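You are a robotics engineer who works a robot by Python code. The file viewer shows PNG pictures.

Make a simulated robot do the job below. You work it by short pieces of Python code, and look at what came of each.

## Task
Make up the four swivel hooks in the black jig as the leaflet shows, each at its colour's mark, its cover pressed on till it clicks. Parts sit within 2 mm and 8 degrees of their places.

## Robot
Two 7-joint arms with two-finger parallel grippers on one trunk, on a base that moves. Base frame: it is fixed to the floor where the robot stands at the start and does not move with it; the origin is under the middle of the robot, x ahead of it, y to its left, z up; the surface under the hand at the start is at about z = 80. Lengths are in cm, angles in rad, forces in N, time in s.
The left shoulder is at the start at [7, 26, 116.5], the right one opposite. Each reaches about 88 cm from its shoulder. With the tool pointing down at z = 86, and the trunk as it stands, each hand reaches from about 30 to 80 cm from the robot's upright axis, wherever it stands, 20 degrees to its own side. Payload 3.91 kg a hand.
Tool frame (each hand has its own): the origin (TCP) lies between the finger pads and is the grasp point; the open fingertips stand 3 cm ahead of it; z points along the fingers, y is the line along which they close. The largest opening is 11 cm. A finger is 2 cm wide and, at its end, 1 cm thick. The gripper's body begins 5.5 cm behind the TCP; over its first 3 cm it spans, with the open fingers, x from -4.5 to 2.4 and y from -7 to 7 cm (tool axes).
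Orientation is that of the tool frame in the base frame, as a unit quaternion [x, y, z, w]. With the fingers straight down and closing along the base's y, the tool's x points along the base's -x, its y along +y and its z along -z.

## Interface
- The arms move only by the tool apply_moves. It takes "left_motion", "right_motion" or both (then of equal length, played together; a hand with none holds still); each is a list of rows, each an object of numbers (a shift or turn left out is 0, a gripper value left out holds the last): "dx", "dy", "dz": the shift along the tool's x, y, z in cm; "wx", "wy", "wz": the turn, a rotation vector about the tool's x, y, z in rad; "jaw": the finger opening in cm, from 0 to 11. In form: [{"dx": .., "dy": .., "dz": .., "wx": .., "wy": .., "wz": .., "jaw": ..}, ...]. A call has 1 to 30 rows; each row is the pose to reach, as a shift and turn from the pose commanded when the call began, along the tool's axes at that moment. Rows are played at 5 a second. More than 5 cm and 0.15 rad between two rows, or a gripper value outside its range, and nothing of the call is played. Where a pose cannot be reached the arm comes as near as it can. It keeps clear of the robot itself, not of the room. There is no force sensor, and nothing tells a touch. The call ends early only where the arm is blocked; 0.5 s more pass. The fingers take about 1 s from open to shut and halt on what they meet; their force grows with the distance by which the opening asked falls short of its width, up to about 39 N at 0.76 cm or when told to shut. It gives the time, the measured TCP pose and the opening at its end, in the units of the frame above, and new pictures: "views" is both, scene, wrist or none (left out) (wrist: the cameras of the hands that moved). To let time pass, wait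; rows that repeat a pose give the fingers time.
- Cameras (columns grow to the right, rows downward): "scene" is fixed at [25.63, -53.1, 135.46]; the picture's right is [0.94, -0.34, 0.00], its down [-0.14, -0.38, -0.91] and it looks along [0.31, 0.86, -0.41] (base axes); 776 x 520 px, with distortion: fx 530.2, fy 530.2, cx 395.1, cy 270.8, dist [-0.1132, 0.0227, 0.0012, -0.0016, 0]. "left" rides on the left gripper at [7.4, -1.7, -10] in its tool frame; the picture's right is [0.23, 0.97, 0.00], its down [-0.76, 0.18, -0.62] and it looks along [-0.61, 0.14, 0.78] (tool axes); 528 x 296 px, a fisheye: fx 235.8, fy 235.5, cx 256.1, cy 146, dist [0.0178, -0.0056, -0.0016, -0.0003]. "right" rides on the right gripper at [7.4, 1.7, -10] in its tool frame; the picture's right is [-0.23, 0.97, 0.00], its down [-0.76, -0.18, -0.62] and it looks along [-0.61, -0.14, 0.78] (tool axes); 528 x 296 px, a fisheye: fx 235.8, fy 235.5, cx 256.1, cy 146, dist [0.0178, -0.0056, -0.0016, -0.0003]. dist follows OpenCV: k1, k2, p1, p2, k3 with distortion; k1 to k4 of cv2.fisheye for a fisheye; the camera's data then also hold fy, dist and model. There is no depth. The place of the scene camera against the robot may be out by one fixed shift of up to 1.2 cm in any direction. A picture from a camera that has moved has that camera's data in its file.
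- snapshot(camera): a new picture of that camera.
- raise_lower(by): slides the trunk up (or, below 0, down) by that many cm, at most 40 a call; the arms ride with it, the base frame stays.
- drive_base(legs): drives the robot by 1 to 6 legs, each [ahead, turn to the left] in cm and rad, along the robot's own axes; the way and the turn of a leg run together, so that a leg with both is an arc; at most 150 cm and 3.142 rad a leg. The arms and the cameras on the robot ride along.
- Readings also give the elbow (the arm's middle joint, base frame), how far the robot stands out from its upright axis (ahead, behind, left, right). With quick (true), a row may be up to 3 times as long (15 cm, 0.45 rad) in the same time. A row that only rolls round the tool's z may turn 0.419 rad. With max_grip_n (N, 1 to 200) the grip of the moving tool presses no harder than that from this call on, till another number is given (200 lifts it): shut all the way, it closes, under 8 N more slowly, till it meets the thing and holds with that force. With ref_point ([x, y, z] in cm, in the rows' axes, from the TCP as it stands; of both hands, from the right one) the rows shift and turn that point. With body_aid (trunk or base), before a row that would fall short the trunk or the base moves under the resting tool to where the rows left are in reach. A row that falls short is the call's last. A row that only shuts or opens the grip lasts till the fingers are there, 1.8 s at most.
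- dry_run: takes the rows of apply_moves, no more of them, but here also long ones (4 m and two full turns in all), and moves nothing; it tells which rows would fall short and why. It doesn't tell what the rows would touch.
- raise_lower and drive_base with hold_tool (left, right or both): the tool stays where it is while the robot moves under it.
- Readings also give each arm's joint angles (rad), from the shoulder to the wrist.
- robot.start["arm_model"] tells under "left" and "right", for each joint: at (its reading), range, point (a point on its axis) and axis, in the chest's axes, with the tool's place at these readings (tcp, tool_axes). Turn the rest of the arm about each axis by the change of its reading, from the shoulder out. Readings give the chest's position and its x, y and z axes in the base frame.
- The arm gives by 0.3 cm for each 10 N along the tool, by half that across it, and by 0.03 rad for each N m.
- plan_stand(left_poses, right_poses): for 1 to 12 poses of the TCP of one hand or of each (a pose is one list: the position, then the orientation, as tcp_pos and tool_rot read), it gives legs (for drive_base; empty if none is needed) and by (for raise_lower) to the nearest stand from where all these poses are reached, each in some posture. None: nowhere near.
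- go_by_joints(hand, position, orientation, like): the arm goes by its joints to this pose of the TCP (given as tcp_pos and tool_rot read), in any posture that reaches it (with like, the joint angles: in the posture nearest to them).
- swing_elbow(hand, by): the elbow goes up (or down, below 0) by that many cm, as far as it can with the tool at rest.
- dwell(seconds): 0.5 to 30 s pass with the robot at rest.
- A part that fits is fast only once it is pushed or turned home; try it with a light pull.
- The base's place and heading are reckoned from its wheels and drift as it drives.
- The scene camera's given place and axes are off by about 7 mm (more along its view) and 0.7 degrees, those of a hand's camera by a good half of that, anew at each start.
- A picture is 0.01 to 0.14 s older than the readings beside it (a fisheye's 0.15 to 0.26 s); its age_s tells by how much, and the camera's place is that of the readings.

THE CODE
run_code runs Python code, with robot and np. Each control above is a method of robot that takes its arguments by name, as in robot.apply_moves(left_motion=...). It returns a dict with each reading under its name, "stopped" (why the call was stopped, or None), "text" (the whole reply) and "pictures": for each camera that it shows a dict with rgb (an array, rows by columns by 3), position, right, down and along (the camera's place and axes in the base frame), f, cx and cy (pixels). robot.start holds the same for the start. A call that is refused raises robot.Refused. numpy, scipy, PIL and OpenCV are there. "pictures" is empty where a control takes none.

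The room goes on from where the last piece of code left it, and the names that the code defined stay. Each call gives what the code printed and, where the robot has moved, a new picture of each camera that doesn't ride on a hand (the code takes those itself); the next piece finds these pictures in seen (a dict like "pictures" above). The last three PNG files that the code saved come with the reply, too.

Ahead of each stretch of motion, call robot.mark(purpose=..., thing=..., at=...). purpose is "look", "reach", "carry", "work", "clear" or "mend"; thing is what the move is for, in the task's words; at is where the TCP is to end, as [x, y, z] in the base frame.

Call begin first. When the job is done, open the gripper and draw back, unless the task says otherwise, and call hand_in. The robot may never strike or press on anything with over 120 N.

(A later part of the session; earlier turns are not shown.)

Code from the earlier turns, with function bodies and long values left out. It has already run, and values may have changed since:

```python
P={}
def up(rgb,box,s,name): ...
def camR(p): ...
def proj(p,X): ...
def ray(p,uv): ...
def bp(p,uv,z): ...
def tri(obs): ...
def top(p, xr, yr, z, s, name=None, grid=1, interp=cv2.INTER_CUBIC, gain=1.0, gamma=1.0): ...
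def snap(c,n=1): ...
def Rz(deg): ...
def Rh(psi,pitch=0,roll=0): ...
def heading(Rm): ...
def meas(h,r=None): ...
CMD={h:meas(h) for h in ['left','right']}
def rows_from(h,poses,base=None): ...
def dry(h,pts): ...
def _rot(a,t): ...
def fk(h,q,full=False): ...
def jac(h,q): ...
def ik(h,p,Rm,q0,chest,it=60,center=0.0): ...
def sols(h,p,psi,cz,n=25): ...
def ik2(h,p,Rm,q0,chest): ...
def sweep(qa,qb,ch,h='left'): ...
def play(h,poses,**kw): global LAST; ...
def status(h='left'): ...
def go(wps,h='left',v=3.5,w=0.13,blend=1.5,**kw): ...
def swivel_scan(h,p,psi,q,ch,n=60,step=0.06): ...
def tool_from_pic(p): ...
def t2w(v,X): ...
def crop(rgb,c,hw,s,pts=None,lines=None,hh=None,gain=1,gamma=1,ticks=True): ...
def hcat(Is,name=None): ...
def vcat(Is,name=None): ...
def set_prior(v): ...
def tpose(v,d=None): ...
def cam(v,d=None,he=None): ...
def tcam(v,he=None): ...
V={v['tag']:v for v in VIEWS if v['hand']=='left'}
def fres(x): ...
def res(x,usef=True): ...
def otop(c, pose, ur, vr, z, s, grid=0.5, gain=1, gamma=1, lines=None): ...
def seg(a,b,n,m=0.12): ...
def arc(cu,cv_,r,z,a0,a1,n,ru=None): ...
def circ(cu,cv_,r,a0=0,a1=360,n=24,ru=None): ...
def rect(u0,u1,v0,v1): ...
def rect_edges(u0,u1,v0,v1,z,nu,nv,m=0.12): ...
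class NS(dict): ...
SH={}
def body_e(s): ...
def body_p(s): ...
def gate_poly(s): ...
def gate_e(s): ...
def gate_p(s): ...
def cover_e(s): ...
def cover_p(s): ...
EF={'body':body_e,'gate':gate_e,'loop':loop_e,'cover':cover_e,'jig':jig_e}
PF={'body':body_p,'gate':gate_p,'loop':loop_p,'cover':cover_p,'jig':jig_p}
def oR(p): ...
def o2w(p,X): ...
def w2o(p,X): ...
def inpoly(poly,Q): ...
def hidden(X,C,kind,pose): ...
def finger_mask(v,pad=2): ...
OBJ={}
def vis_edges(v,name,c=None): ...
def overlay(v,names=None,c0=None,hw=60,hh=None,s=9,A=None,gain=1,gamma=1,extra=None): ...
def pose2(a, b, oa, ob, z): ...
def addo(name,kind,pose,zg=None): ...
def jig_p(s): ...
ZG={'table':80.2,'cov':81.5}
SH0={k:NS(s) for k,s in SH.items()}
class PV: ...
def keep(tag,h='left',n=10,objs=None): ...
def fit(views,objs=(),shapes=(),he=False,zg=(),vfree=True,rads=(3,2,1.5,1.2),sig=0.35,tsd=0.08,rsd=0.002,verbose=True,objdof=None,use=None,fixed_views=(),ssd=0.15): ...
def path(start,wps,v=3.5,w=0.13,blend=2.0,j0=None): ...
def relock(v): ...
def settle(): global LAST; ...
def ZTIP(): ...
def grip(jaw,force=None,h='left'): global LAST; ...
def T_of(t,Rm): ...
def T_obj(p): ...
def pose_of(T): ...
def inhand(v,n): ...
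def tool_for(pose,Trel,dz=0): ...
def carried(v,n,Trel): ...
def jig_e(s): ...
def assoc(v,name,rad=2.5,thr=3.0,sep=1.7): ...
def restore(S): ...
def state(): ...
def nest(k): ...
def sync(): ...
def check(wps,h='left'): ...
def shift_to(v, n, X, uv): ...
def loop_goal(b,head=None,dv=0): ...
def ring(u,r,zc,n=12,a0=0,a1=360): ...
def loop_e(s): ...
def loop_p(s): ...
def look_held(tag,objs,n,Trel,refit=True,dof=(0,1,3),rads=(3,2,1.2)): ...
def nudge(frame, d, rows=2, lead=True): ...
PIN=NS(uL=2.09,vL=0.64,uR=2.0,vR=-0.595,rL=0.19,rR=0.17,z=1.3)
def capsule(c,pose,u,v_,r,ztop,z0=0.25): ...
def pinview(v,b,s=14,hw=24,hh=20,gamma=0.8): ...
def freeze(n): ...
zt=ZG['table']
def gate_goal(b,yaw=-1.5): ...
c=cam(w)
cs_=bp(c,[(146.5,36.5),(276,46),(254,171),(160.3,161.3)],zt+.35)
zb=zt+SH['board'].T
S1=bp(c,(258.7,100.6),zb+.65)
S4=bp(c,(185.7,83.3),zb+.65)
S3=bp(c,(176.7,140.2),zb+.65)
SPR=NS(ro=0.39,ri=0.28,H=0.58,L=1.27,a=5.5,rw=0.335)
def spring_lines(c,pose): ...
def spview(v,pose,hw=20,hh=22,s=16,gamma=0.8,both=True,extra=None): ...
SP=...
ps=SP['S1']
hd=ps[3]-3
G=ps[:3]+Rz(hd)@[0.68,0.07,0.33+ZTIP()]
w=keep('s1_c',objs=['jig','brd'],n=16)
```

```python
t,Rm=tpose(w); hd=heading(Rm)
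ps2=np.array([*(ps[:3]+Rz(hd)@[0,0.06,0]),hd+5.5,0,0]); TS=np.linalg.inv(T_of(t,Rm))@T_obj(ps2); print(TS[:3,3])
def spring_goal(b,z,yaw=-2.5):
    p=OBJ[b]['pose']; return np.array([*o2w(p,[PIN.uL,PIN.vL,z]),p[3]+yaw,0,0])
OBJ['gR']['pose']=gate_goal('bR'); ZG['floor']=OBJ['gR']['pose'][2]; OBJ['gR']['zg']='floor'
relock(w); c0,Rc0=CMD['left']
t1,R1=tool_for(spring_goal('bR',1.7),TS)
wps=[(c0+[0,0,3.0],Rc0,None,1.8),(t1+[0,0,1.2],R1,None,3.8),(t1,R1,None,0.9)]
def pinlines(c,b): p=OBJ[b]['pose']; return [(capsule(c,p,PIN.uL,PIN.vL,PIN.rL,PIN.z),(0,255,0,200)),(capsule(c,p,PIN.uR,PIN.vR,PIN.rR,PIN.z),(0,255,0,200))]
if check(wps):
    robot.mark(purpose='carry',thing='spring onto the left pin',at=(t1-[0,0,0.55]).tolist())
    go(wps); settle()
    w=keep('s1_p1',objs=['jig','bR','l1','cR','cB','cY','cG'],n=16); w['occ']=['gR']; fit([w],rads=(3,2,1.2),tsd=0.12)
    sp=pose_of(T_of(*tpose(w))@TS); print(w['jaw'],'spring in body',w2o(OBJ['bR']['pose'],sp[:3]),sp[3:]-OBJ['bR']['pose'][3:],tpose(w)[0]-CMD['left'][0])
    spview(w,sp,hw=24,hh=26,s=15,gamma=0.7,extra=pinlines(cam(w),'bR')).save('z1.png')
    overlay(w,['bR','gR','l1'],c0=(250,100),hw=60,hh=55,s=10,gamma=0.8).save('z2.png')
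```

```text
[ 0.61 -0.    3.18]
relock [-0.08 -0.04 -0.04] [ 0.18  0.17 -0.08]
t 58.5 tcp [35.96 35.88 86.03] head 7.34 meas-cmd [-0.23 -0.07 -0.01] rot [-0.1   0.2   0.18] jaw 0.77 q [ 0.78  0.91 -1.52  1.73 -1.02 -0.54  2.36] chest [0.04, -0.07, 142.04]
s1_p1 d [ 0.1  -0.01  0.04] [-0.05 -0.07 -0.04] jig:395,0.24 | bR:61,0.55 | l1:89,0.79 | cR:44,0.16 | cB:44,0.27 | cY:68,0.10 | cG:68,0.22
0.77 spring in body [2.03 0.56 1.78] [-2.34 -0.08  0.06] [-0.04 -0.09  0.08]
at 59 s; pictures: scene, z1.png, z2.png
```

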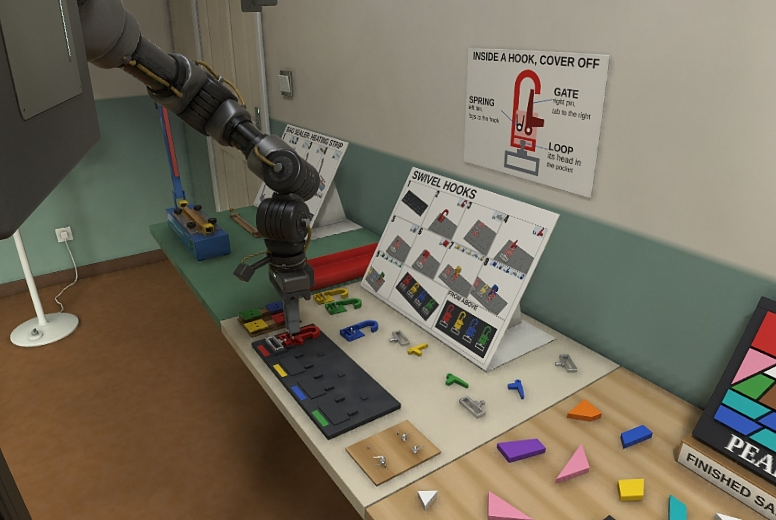

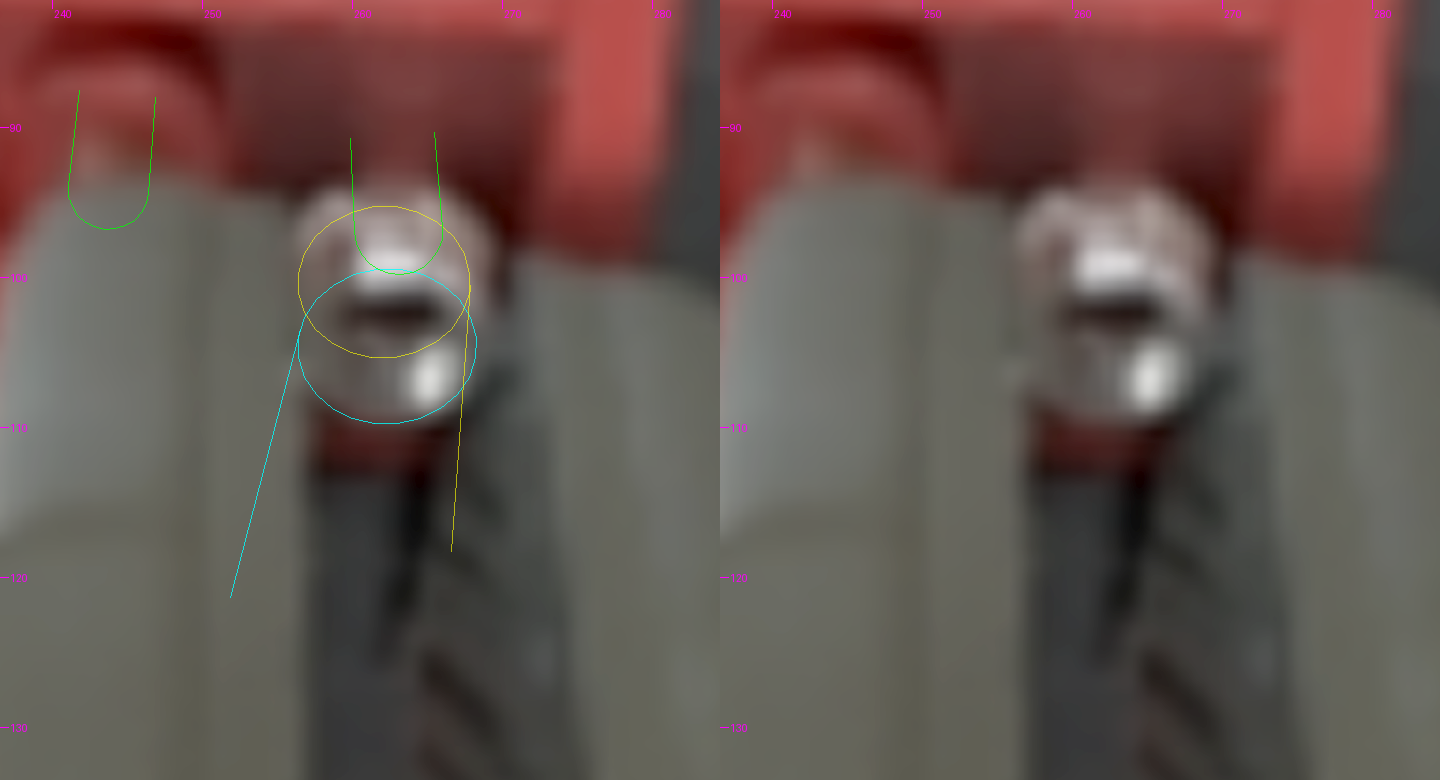

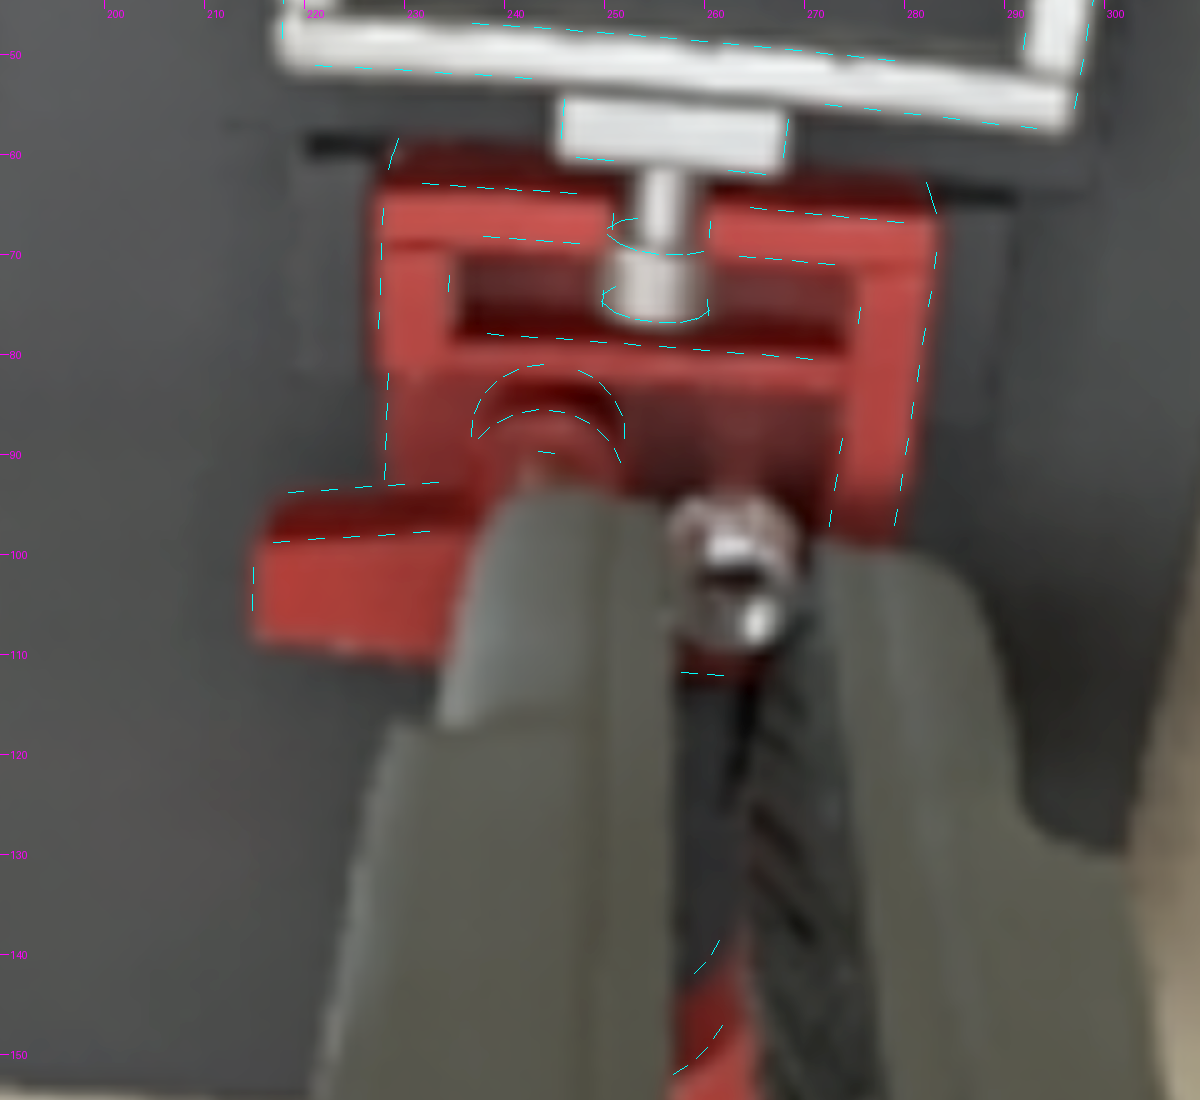

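```python
TS[:3,3]+=[0.04,0.03,0]
nudge(OBJ['bR']['pose'],[0.12,0.05,-0.66],rows=4); settle()
w=keep('s1_p2',objs=['jig','bR','l1','cR','cB','cY','cG'],n=16); w['occ']=['gR']; fit([w],objs=['l1'],objdof={'l1':[0,1,3]},rads=(3,2,1.2),tsd=0.12)
sp=pose_of(T_of(*tpose(w))@TS); print(w['jaw'],'spring in body',w2o(OBJ['bR']['pose'],sp[:3]),sp[3:]-OBJ['bR']['pose'][3:],tpose(w)[0]-CMD['left'][0])
spview(w,sp,hw=24,hh=26,s=15,gamma=0.7,extra=pinlines(cam(w),'bR')).save('z1.png')
```

```text
t 60.1 tcp [36.26 35.98 85.43] head 7.34 meas-cmd [-0.03 -0.05  0.05] rot [0.01 0.21 0.18] jaw 0.77 q [ 0.77  0.9  -1.53  1.7  -1.   -0.54  2.33] chest [0.05, -0.09, 142.04]
s1_p2 d [-0.05 -0.01 -0.1 ] [-0.02 -0.12 -0.05] jig:365,0.21 | bR:56,0.42 | l1:81,0.44 | cR:44,0.13 | cB:44,0.39 | cY:68,0.14 | cG:68,0.21
l1 [32.228 34.308 81.421 15.178  0.     0.   ] sd [0.007 0.011 0.    0.309 0.    0.   ]
0.77 spring in body [2.12 0.71 1.07] [-2.34 -0.08  0.09] [-0.06 -0.03  0.03]
at 61 s; pictures: scene, z1.png
```

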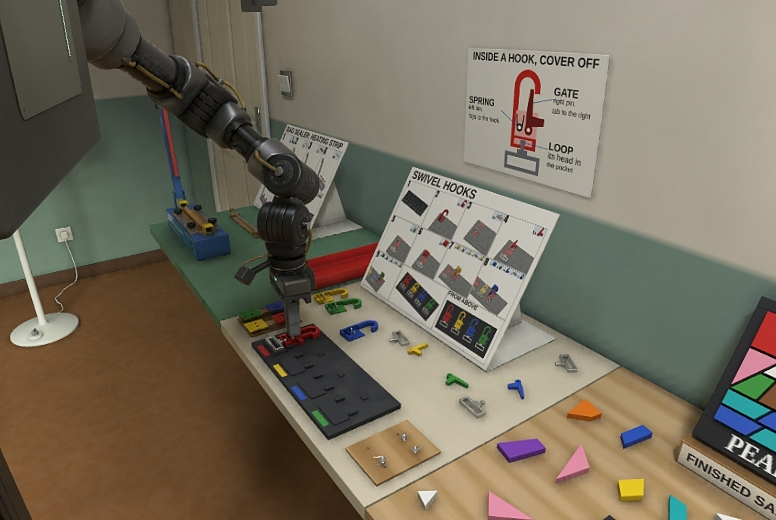

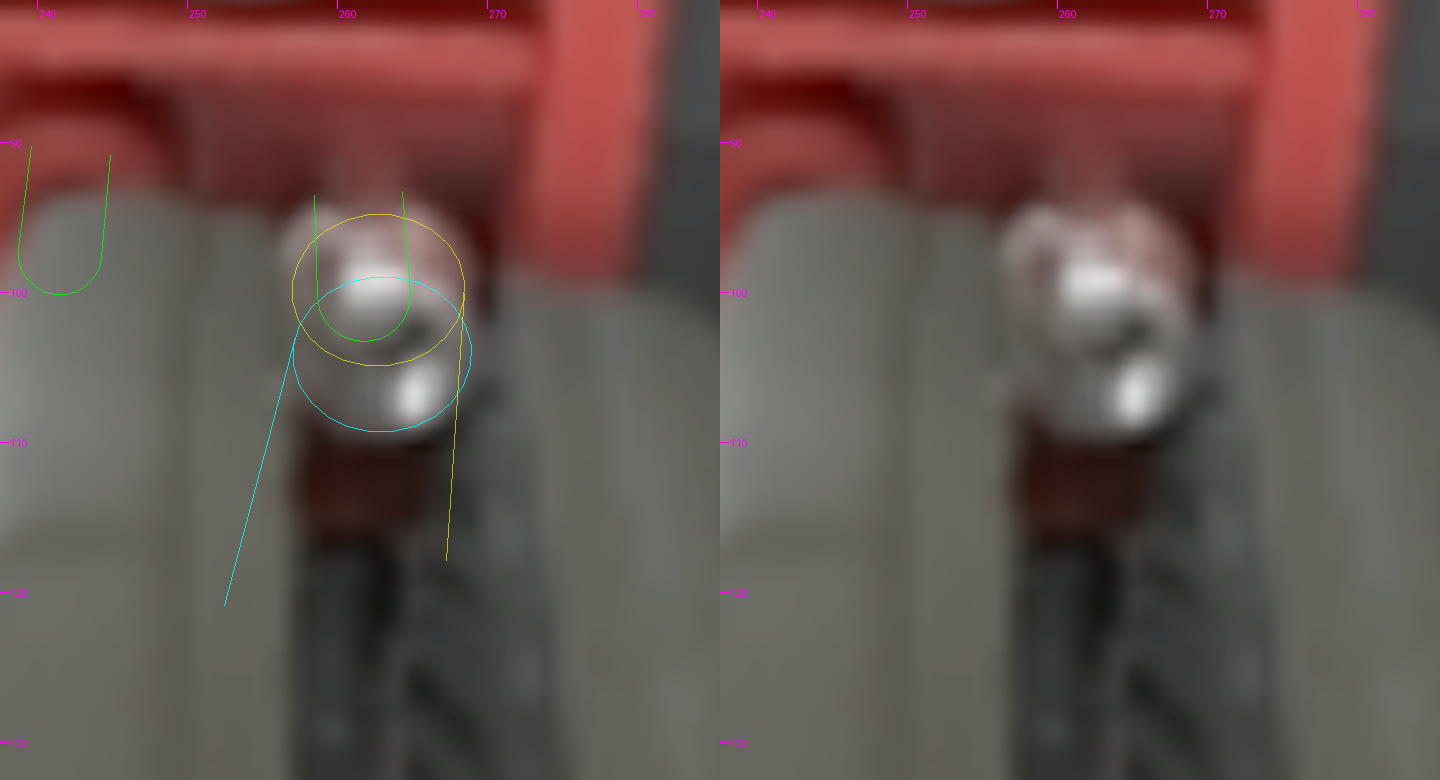

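```python
c0,Rc0=CMD['left']; c1=c0+Rz(OBJ['bR']['pose'][3])@[-0.01,-0.05,0.05]
robot.mark(purpose='clear',thing='spring on the left pin',at=c1.tolist())
play('left',[(c1,Rc0,None),(c1,Rc0,2.2),(c1,Rc0,2.2)]); status(); settle()
w=keep('s1_r',objs=['jig','bR','l1','cR','cB','cY','cG'],n=16); w['occ']=['gR']; fit([w],rads=(3,2,1.2),tsd=0.12)
spview(w,spring_goal('bR',0.28,0),hw=24,hh=26,s=15,gamma=0.6,extra=pinlines(cam(w),'bR')).save('z1.png')
```

```text
t 61.5 tcp [36.2  35.97 85.42] head 7.34 meas-cmd [-0.1  -0.   -0.01] rot [-0.1   0.2   0.18] jaw 2.16 q [ 0.77  0.9  -1.52  1.71 -1.   -0.54  2.33] chest [0.05, -0.09, 142.04]
s1_r d [ 0.04 -0.03  0.03] [-0.02 -0.06 -0.05] jig:372,0.23 | bR:90,0.56 | l1:74,0.36 | cR:44,0.18 | cB:44,0.40 | cY:68,0.13 | cG:68,0.23
at 62 s; pictures: scene, z1.png
```

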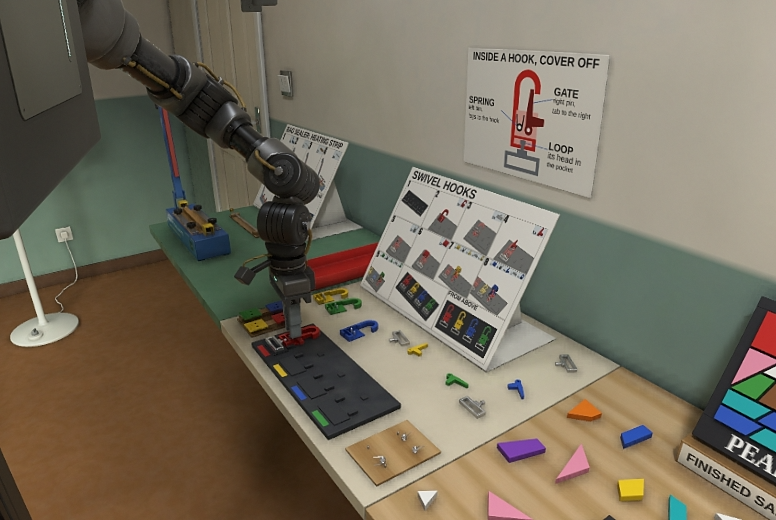

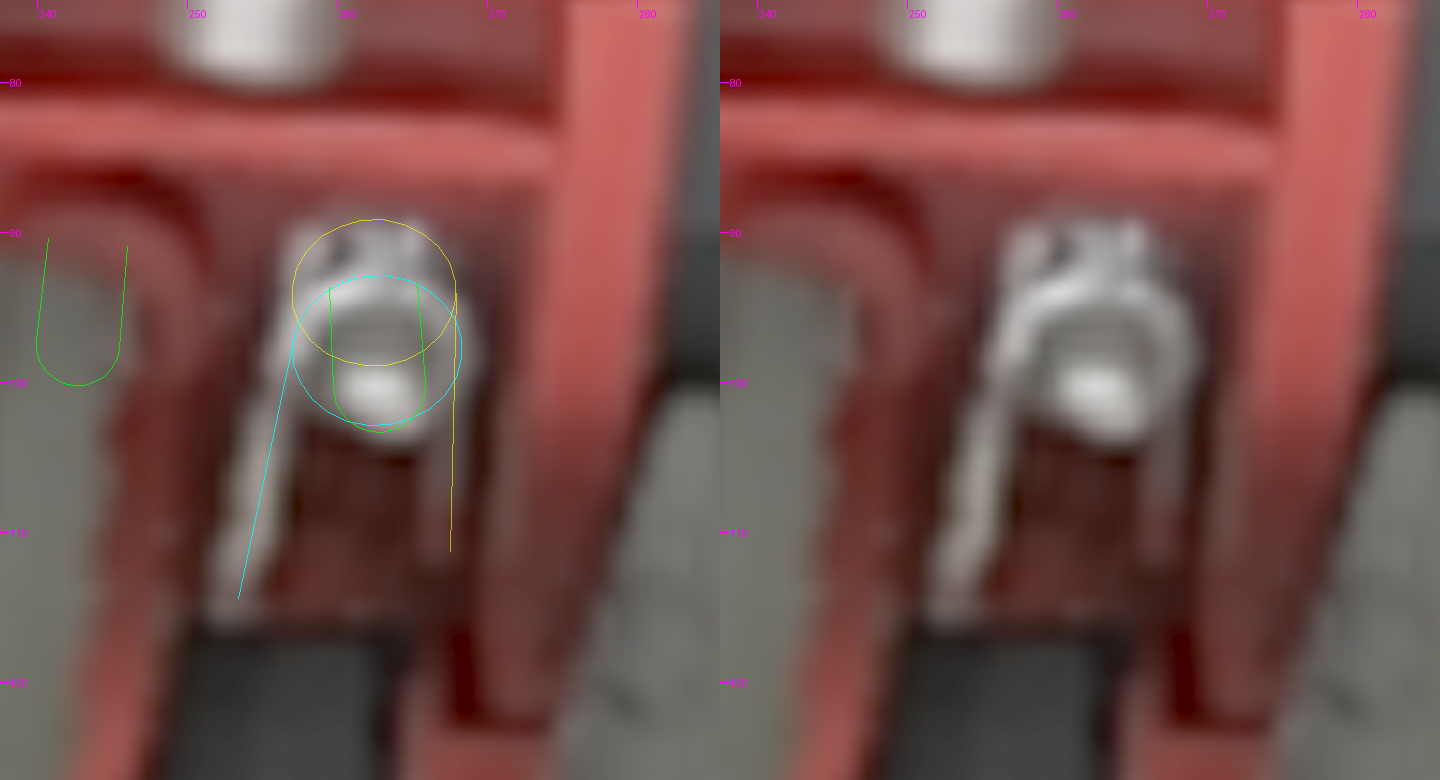

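```python
Sx=snap('scene',10); crop(P['scene']['rgb'],(268,318),36,18,hh=22,gamma=0.7).save('z1.png')
relock(w); c0,Rc0=CMD['left']; pc=OBJ['cR']['pose']
G=o2w(pc,[1.2,0,ZTIP()+1.2])
wps=[(c0+[0,0,1.3],Rc0,4.6,1.3),(G+[0,0,0.2],pc[3],None,2.6),(G,pc[3],None,0.5)]
if check(wps):
    robot.mark(purpose='reach',thing='red cover',at=G.tolist())
    go(wps); settle()
    w=keep('cR_h',objs=['jig','bR','l1','gR','cR','cB','cY','cG','bB','bG','bY'],n=12); fit([w],rads=(3,2,1.2),tsd=0.12)
    overlay(w,['cR','cB','cY','cG'],c0=(290,85),hw=110,hh=80,s=7,gamma=0.8).save('z2.png')
    crop(w['rgb'],(145,115),60,11,hh=60,gamma=0.8).save('z3.png')
```

```text
relock [-0.08 -0.06  0.06] [-0.11  0.08  0.16]
t 63.8 tcp [34.6  44.2  85.89] head 12.97 meas-cmd [ 0.    0.06 -0.04] rot [-0.11 -0.01 -0.46] jaw 4.56 q [ 0.73  1.07 -1.52  1.67 -0.88 -0.43  2.23] chest [0.06, -0.09, 142.03]
cR_h d [-0.06  0.1  -0.02] [ 0.02 -0.11  0.05] jig:173,0.19 | bR:148,0.48 | l1:78,0.40 | gR:82,0.34 | cR:68,0.23 | cB:5,0.25 | cY:54,0.16 | cG:68,0.30 | bB:46,0.23
at 64 s; pictures: scene, z1.png, z2.png, z3.png
```

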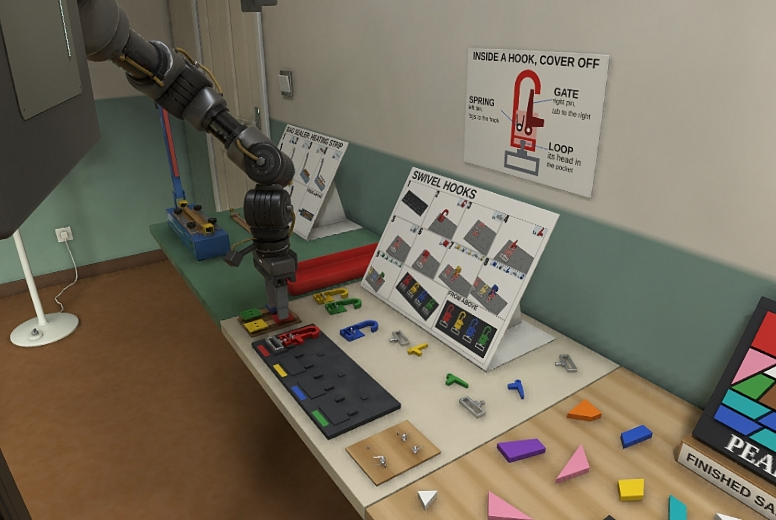

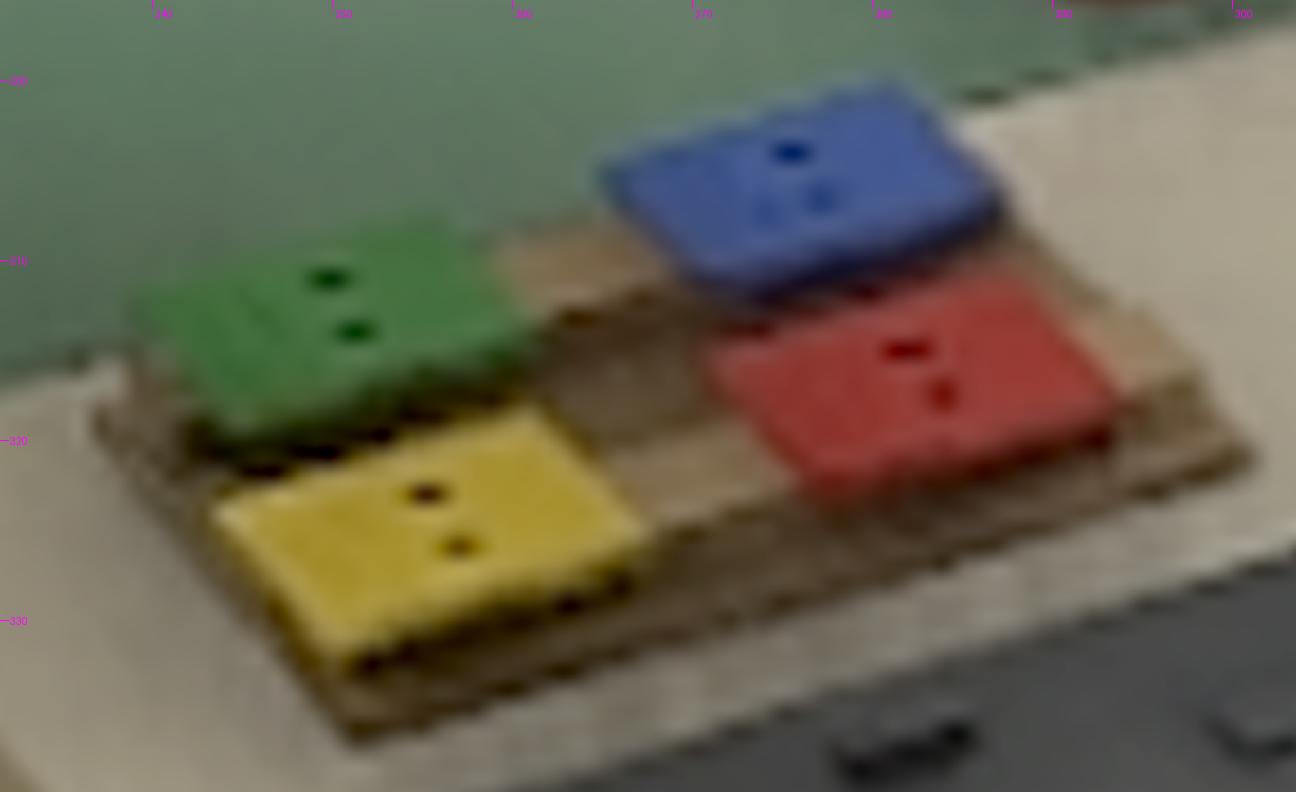

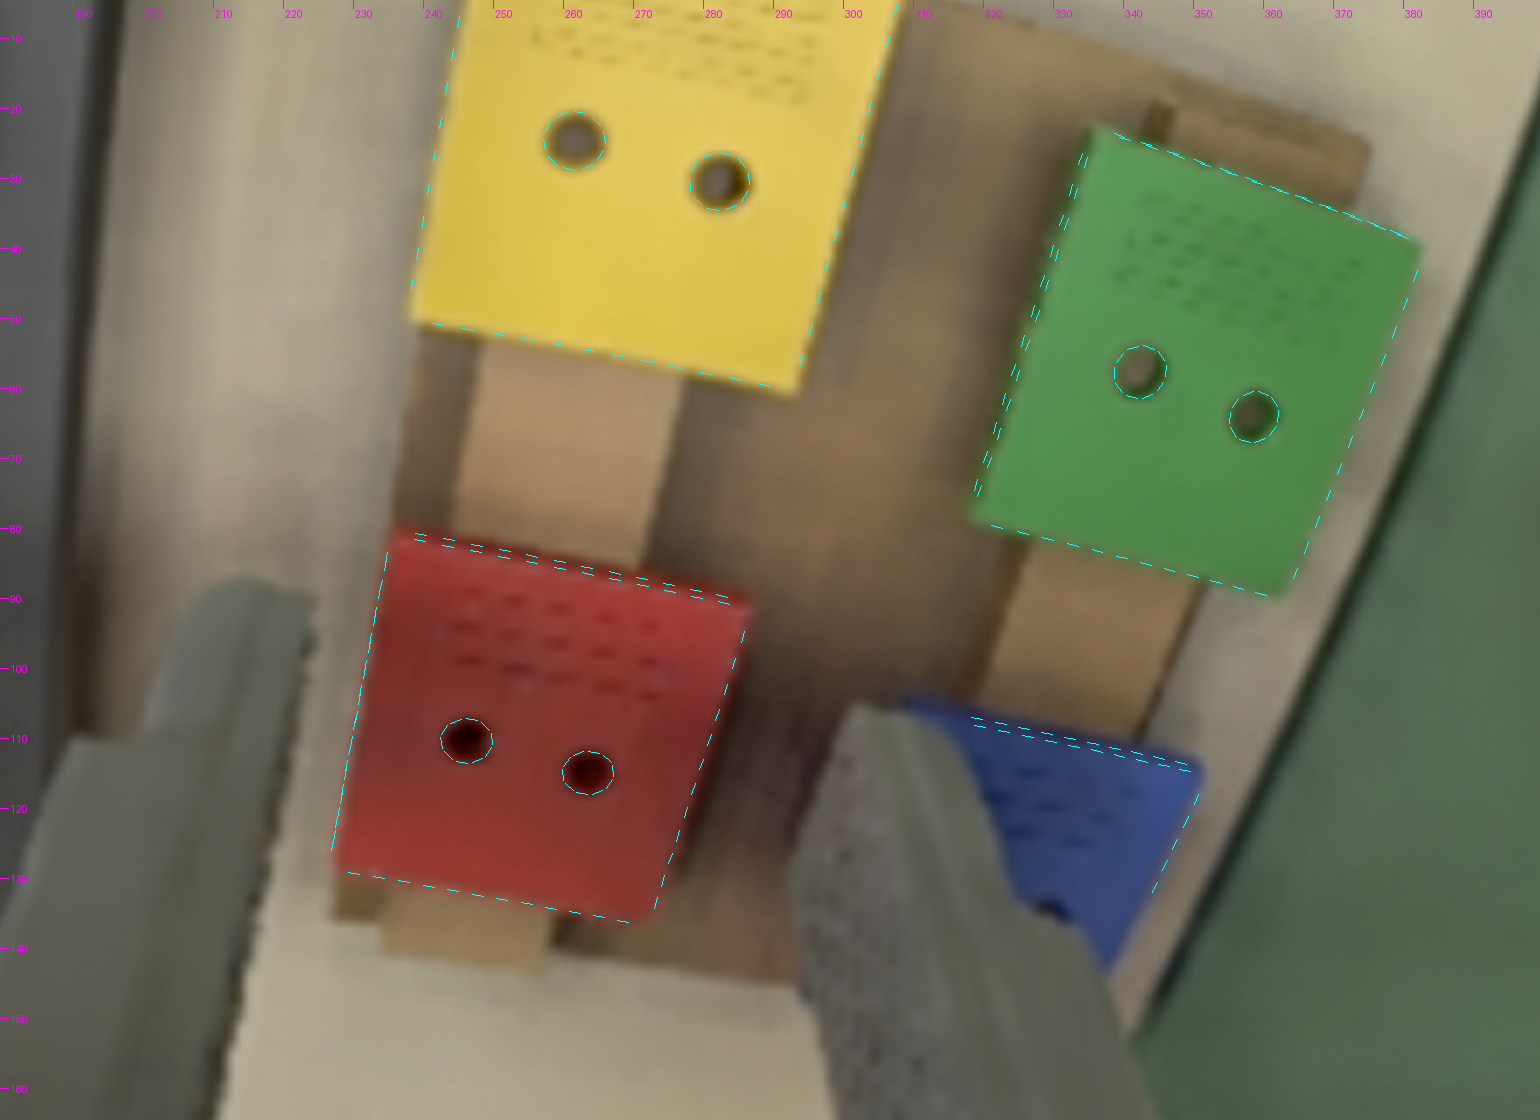

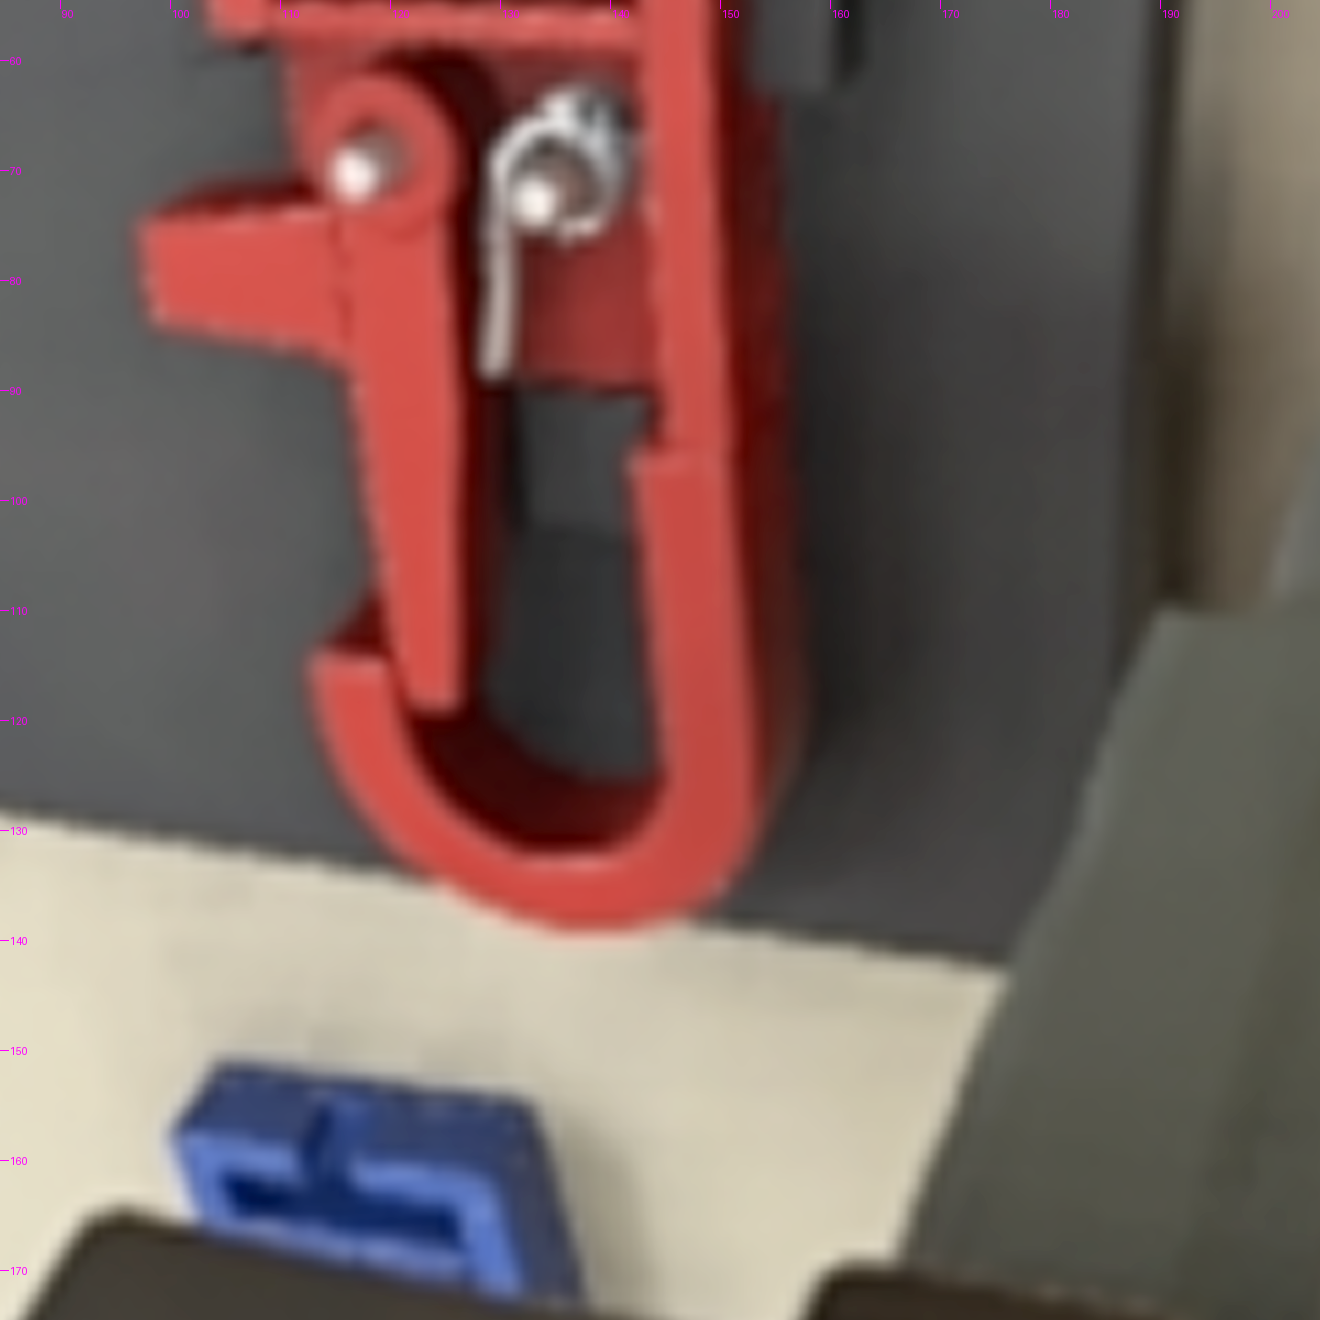

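```python
SH['cover']['T']=0.3; SH0['cover']['T']=0.3; FIXED=set()
OBJ['l1']['pose']=OBJ['l1']['pose']
freeze('bR'); 
vs=[V[t] for t in ['in3','bodyR_g','bodyR_p1','l1_r','s1_r','cR_h']]
fit(vs,objs=['cR','cB','cY','cG','bR','gR'],shapes=['cover'],zg=['cov'],rads=(1.5,1.2,1.2),verbose=2)
print('body in nest',w2o(nest(0),OBJ['bR']['pose'][:3]),OBJ['bR']['pose'][3]-nest(0)[3],'gate',w2o(OBJ['bR']['pose'],OBJ['gR']['pose'][:3]),OBJ['gR']['pose'][3]-OBJ['bR']['pose'][3])
relock(w); pc=OBJ['cR']['pose']; G=o2w(pc,[1.3,0,ZTIP()-0.52])
robot.mark(purpose='reach',thing='red cover',at=G.tolist())
go([(G+[0,0,0.9],pc[3],4.05,0.4),(G,pc[3],None,0.5)],blend=1); settle()
w=keep('cR_g',objs=['jig','bR','gR','cR','cB','cY','cG','bB'],n=12); fit([w],rads=(3,2,1.2),tsd=0.12)
print(w['jaw'],'tcp in cover',w2o(pc,tpose(w)[0]),heading(tpose(w)[1])-pc[3])
overlay(w,['cR','cB'],c0=(265,115),hw=65,hh=45,s=10,gamma=0.8).save('z2.png')
```

```text
in3 d [0.11 0.14 0.26] [ 0.5  -0.6   0.05] bR0:118,0.25 | bB:105,0.26 | bG:127,0.18 | bY:125,0.17 | l3:35,0.49 | cR:44,0.14 | cB:44,0.09 | cY:55,0.15 | cG:68,0.11 | jig:235,0.28
bodyR_g d [0.05 0.05 0.01] [-0.03  0.06 -0.03] bR2:164,0.22 | bB:60,0.13 | bG:26,0.30 | bY:62,0.13 | gR_1:85,0.20 | gY:39,0.15 | l3:50,0.26 | cR:79,0.20 | cB:80,0.23 | jig:52,0.20
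bodyR_p1 d [-0.01 -0.   -0.  ] [-0.03 -0.05  0.04] jig:387,0.18 | cR:46,0.18 | cB:83,0.26 | cY:62,0.10 | cG:67,0.16
l1_r d [ 0.02  0.03 -0.01] [ 0.04 -0.08  0.07] jig:395,0.19 | bR_3:117,0.29 | cB:39,0.22 | cY:59,0.16 | cG:68,0.14 | l1:99,0.35
s1_r d [ 0.04 -0.03  0.03] [-0.04 -0.03 -0.04] jig:373,0.23 | bR_3:90,0.56 | l1:70,0.34 | cR:76,0.21 | cB:83,0.25 | cY:88,0.15 | cG:67,0.15
cR_h d [-0.06  0.11 -0.02] [-0.01 -0.11  0.01] jig:174,0.21 | bR_3:149,0.47 | l1:79,0.44 | gR:84,0.26 | cR:75,0.25 | cB:24,0.26 | cY:54,0.16 | cG:68,0.35 | bB:46,0.22
{'cov': (81.814, 0.013)}
cover {'W': 1.685, 'L': 3.765, 'T': 0.302, 'u1': 2.084, 'v1': 0.631, 'u2': 1.984, 'v2': -0.6, 'r': 0.247}
cR [33.426 43.861 81.814 13.75   0.     0.   ] sd [0.008 0.012 0.    0.232 0.    0.   ]
cB [32.837 49.019 81.814 15.356  0.     0.   ] sd [0.009 0.018 0.    0.319 0.    0.   ]
cY [27.835 42.179 81.814 15.26   0.     0.   ] sd [0.007 0.011 0.    0.213 0.    0.   ]
cG [27.239 47.484 81.814 15.292  0.     0.   ] sd [0.009 0.018 0.    0.287 0.    0.   ]
bR [33.723 34.708 81.163 15.157  0.     0.   ] sd [ 3.  3.  0. 30.  0.  0.]
gR [35.796 34.664 81.442 13.224  0.     0.   ] sd [0.01  0.015 0.    0.36  0.    0.   ]
body in nest [-0.01  0.03  0.  ] -0.12386017130453197 gate [ 1.99 -0.58  0.28] -1.9322584417430306
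relock [-0.08  0.14 -0.09] [-0.07 -0.05 -0.37]
t 66.0 tcp [34.64 44.13 84.32] head 14.01 meas-cmd [-0.05 -0.04  0.14] rot [-0.24  0.09  0.26] jaw 4.19 q [ 0.71  1.04 -1.52  1.62 -0.85 -0.42  2.22] chest [0.04, -0.09, 142.03]
cR_g d [ 0.02  0.   -0.06] [-0.   -0.05 -0.  ] jig:169,0.25 | bR:147,0.57 | gR:83,0.26 | cR:87,0.29 | cB:24,0.21 | cY:64,0.21 | cG:80,0.26 | bB:15,0.15
4.47 tcp in cover [ 1.31 -0.1   2.44] 0.31976704032155645
at 67 s; pictures: scene, z2.png
```

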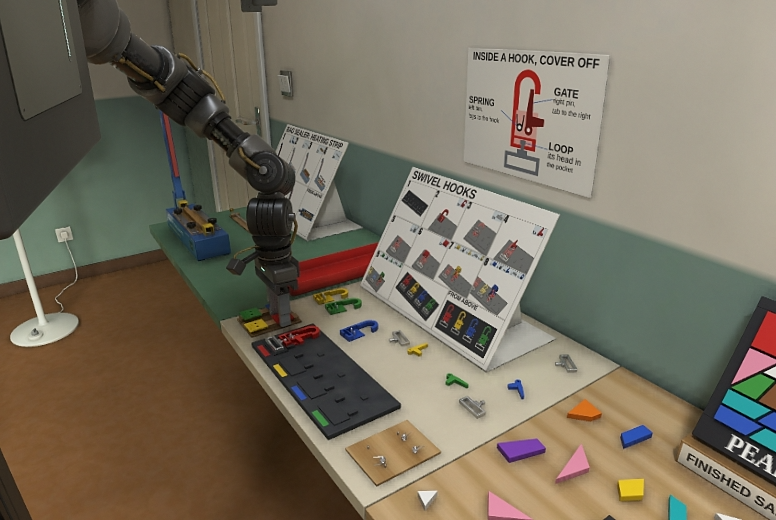

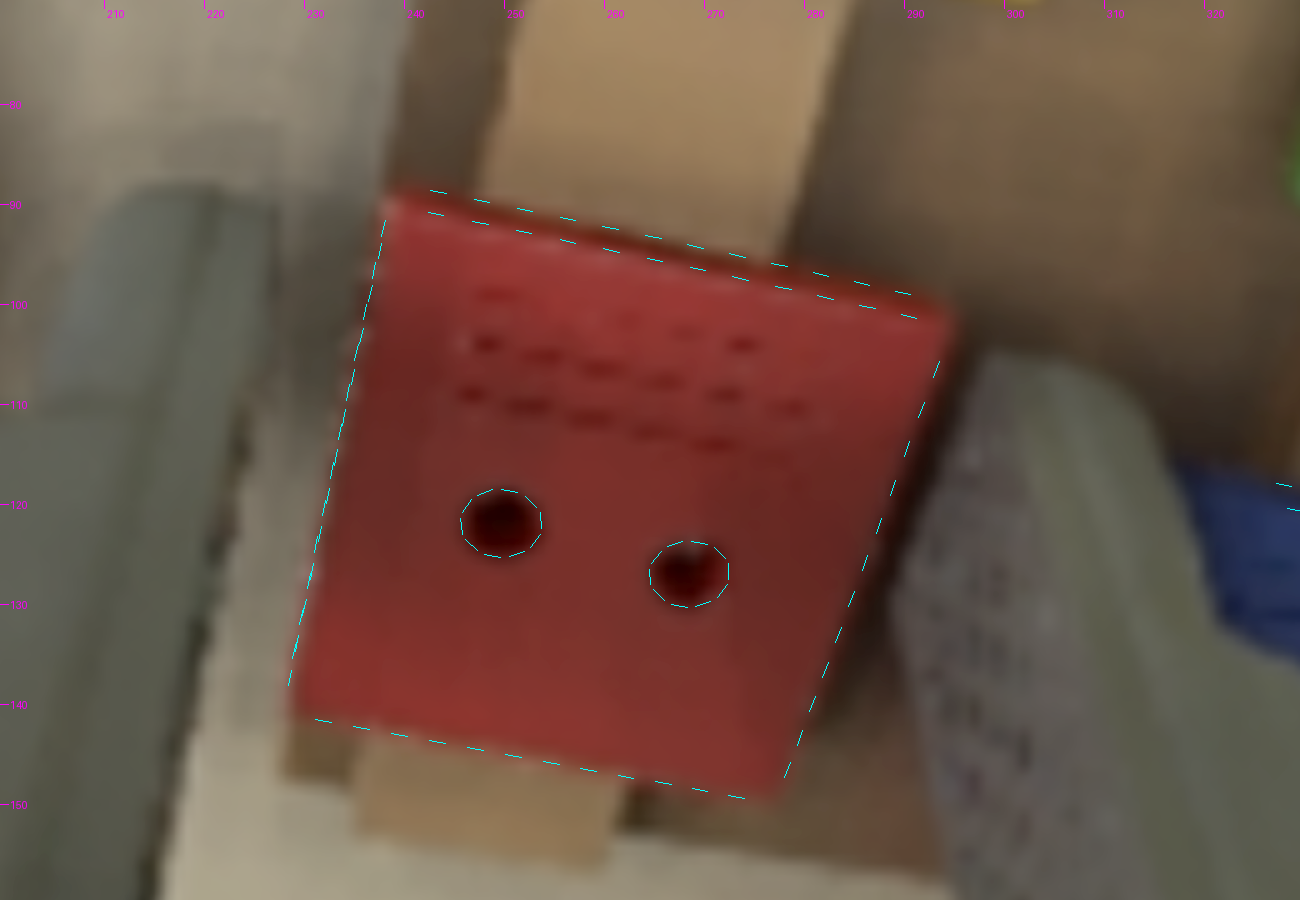

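```python
c0,Rc0=CMD['left']; c1=c0+Rz(pc[3])@[0,0.09,0.19]
play('left',[(c1,Rc0,None),(c1,Rc0,0.0)],max_grip_n=25); status(); settle()
freeze('cR')
w=keep('cR_c',objs=['jig','bR','gR','cB','cY','cG','bB'],n=12); w['occ']=['cR']; fit([w],rads=(3,2,1.2),tsd=0.12); print(tpose(w)[0]-CMD['left'][0])
w['objs'].append('cR'); w['occ']=[]; fit([w],objs=['cR'],rads=(2.5,1.5,1.2),vfree=False,use=['cR'])
print(w['jaw'],'tcp in cover',w2o(OBJ['cR']['pose'],tpose(w)[0]),heading(tpose(w)[1])-OBJ['cR']['pose'][3])
overlay(w,['cR','cB'],c0=(265,115),hw=65,hh=45,s=10,gamma=0.8).save('z2.png')
```

```text
t 67.9 tcp [34.76 44.29 84.44] head 14.14 meas-cmd [0.09 0.03 0.07] rot [-0.01  0.11  0.39] jaw 3.32 q [ 0.71  1.04 -1.52  1.62 -0.85 -0.42  2.22] chest [0.05, -0.1, 142.03]
cR_c d [-0.03 -0.06 -0.03] [-0.   -0.1  -0.14] jig:171,0.24 | bR:149,0.48 | gR:88,0.31 | cB:31,0.17 | cY:53,0.20 | cG:81,0.25 | bB:15,0.18
[ 0.09 -0.11  0.04]
cR_c d [-0.03 -0.06 -0.03] [-0.   -0.1  -0.14] cR:54,0.25
cR [33.511 43.817 81.814 14.161  0.     0.   ] sd [0.011 0.03  0.    0.726 0.    0.   ]
3.32 tcp in cover [1.29 0.01 2.6 ] -0.08746808198215206
at 68 s; pictures: scene, z2.png
```

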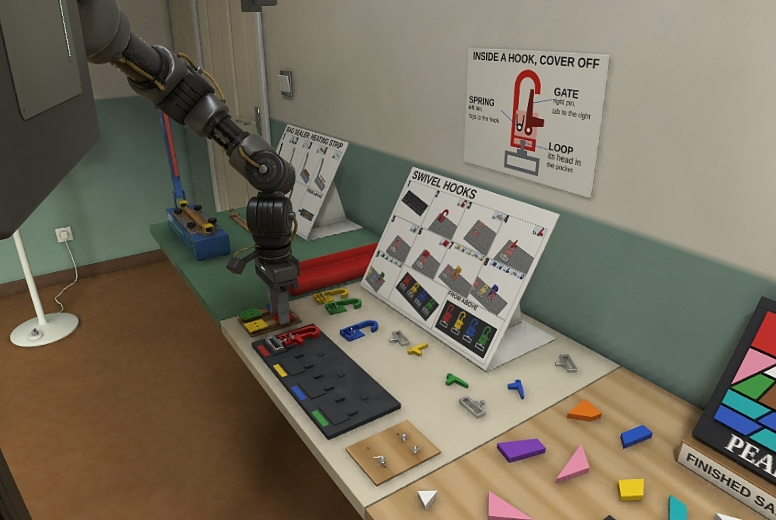

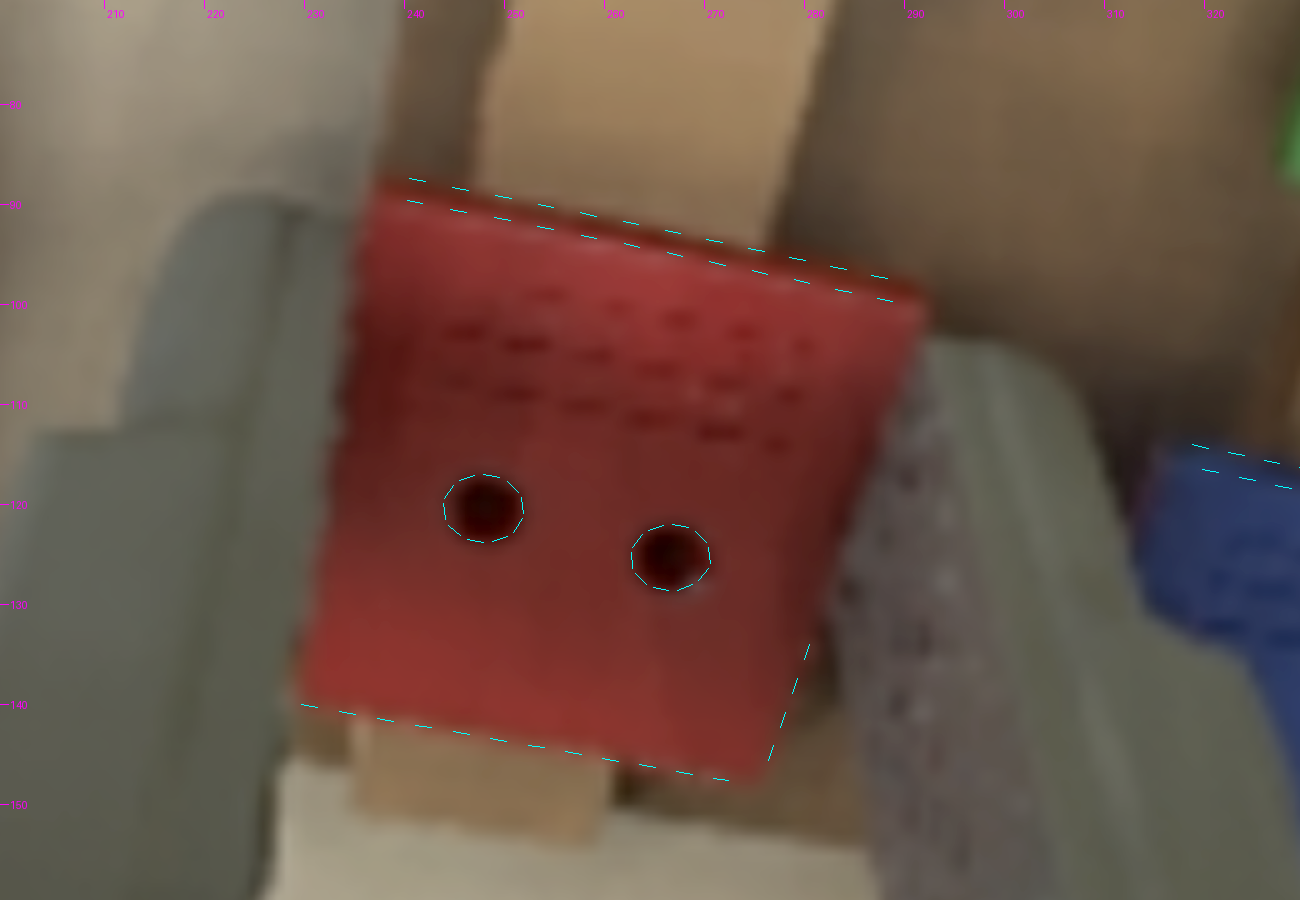

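```python
TC=inhand(w,'cR'); freeze('cR')
def cover_goal(b):
    p=OBJ[b]['pose']; return np.array([*o2w(p,[0.012,0.004,SH['body'].H+SH['cover'].T]),p[3],0,0])
fit([V['cR_g'],V['cR_c']],objs=['bR','gR'],rads=(1.5,1.2),vfree=False,use=['bR','gR'],verbose=1)
relock(w); c0,Rc0=CMD['left']
t1,R1=tool_for(cover_goal('bR'),TC,0.6)
wps=[(c0+[0,0,1.8],Rc0,None,1.3),(t1+[0,0,0.5],R1,None,2.4),(t1,R1,None,0.5)]
if check(wps):
    robot.mark(purpose='carry',thing='red cover onto the red hook',at=(t1-[0,0,0.6]).tolist())
    go(wps); settle()
    w=look_held('cR_p1',['jig','bR','l1','gR','cB','cY','cG'],'cR',TC)
    print('cover in body',w2o(OBJ['bR']['pose'],OBJ['cR']['pose'][:3]),OBJ['cR']['pose'][3:]-OBJ['bR']['pose'][3:])
    overlay(w,['cR','bR','gR','l1'],c0=(255,120),hw=65,hh=65,s=9,gamma=0.8).save('z1.png')
```

```text
cR_g d [ 0.02  0.   -0.06] [-0.   -0.05 -0.  ] bR:153,0.26 | gR:83,0.22
cR_c d [-0.03 -0.06 -0.03] [-0.   -0.1  -0.14] bR:156,0.23 | gR:85,0.24
bR [33.753 34.667 81.163 16.078  0.     0.   ] sd [0.004 0.007 0.    0.103 0.    0.   ]
gR [35.794 34.648 81.442 13.576  0.     0.   ] sd [0.006 0.008 0.    0.228 0.    0.   ]
relock [ 0.09 -0.11  0.04] [-0.08  0.06  0.32]
t 70.3 tcp [35.   35.07 85.62] head 15.51 meas-cmd [-0.    0.03 -0.12] rot [-0.03 -0.07 -0.48] jaw 3.32 q [ 0.75  0.9  -1.52  1.76 -1.01 -0.58  2.51] chest [0.04, -0.07, 142.02]
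cR_p1 d [0.03 0.01 0.  ] [-0.03  0.03  0.02] jig:334,0.21 | bR:77,0.54 | l1:67,0.30 | gR:9,0.47 | cB:80,0.23 | cY:63,0.14 | cG:64,0.23
true-cmd [ 0.01  0.06 -0.06] [ 0.   -0.03 -0.35]
slip in grip [-0.    0.01  0.  ] [0.02 0.   0.  ] n 50
cover in body [0.04 0.07 1.92] [-0.33 -0.01 -0.03]
at 71 s; pictures: scene, z1.png
```

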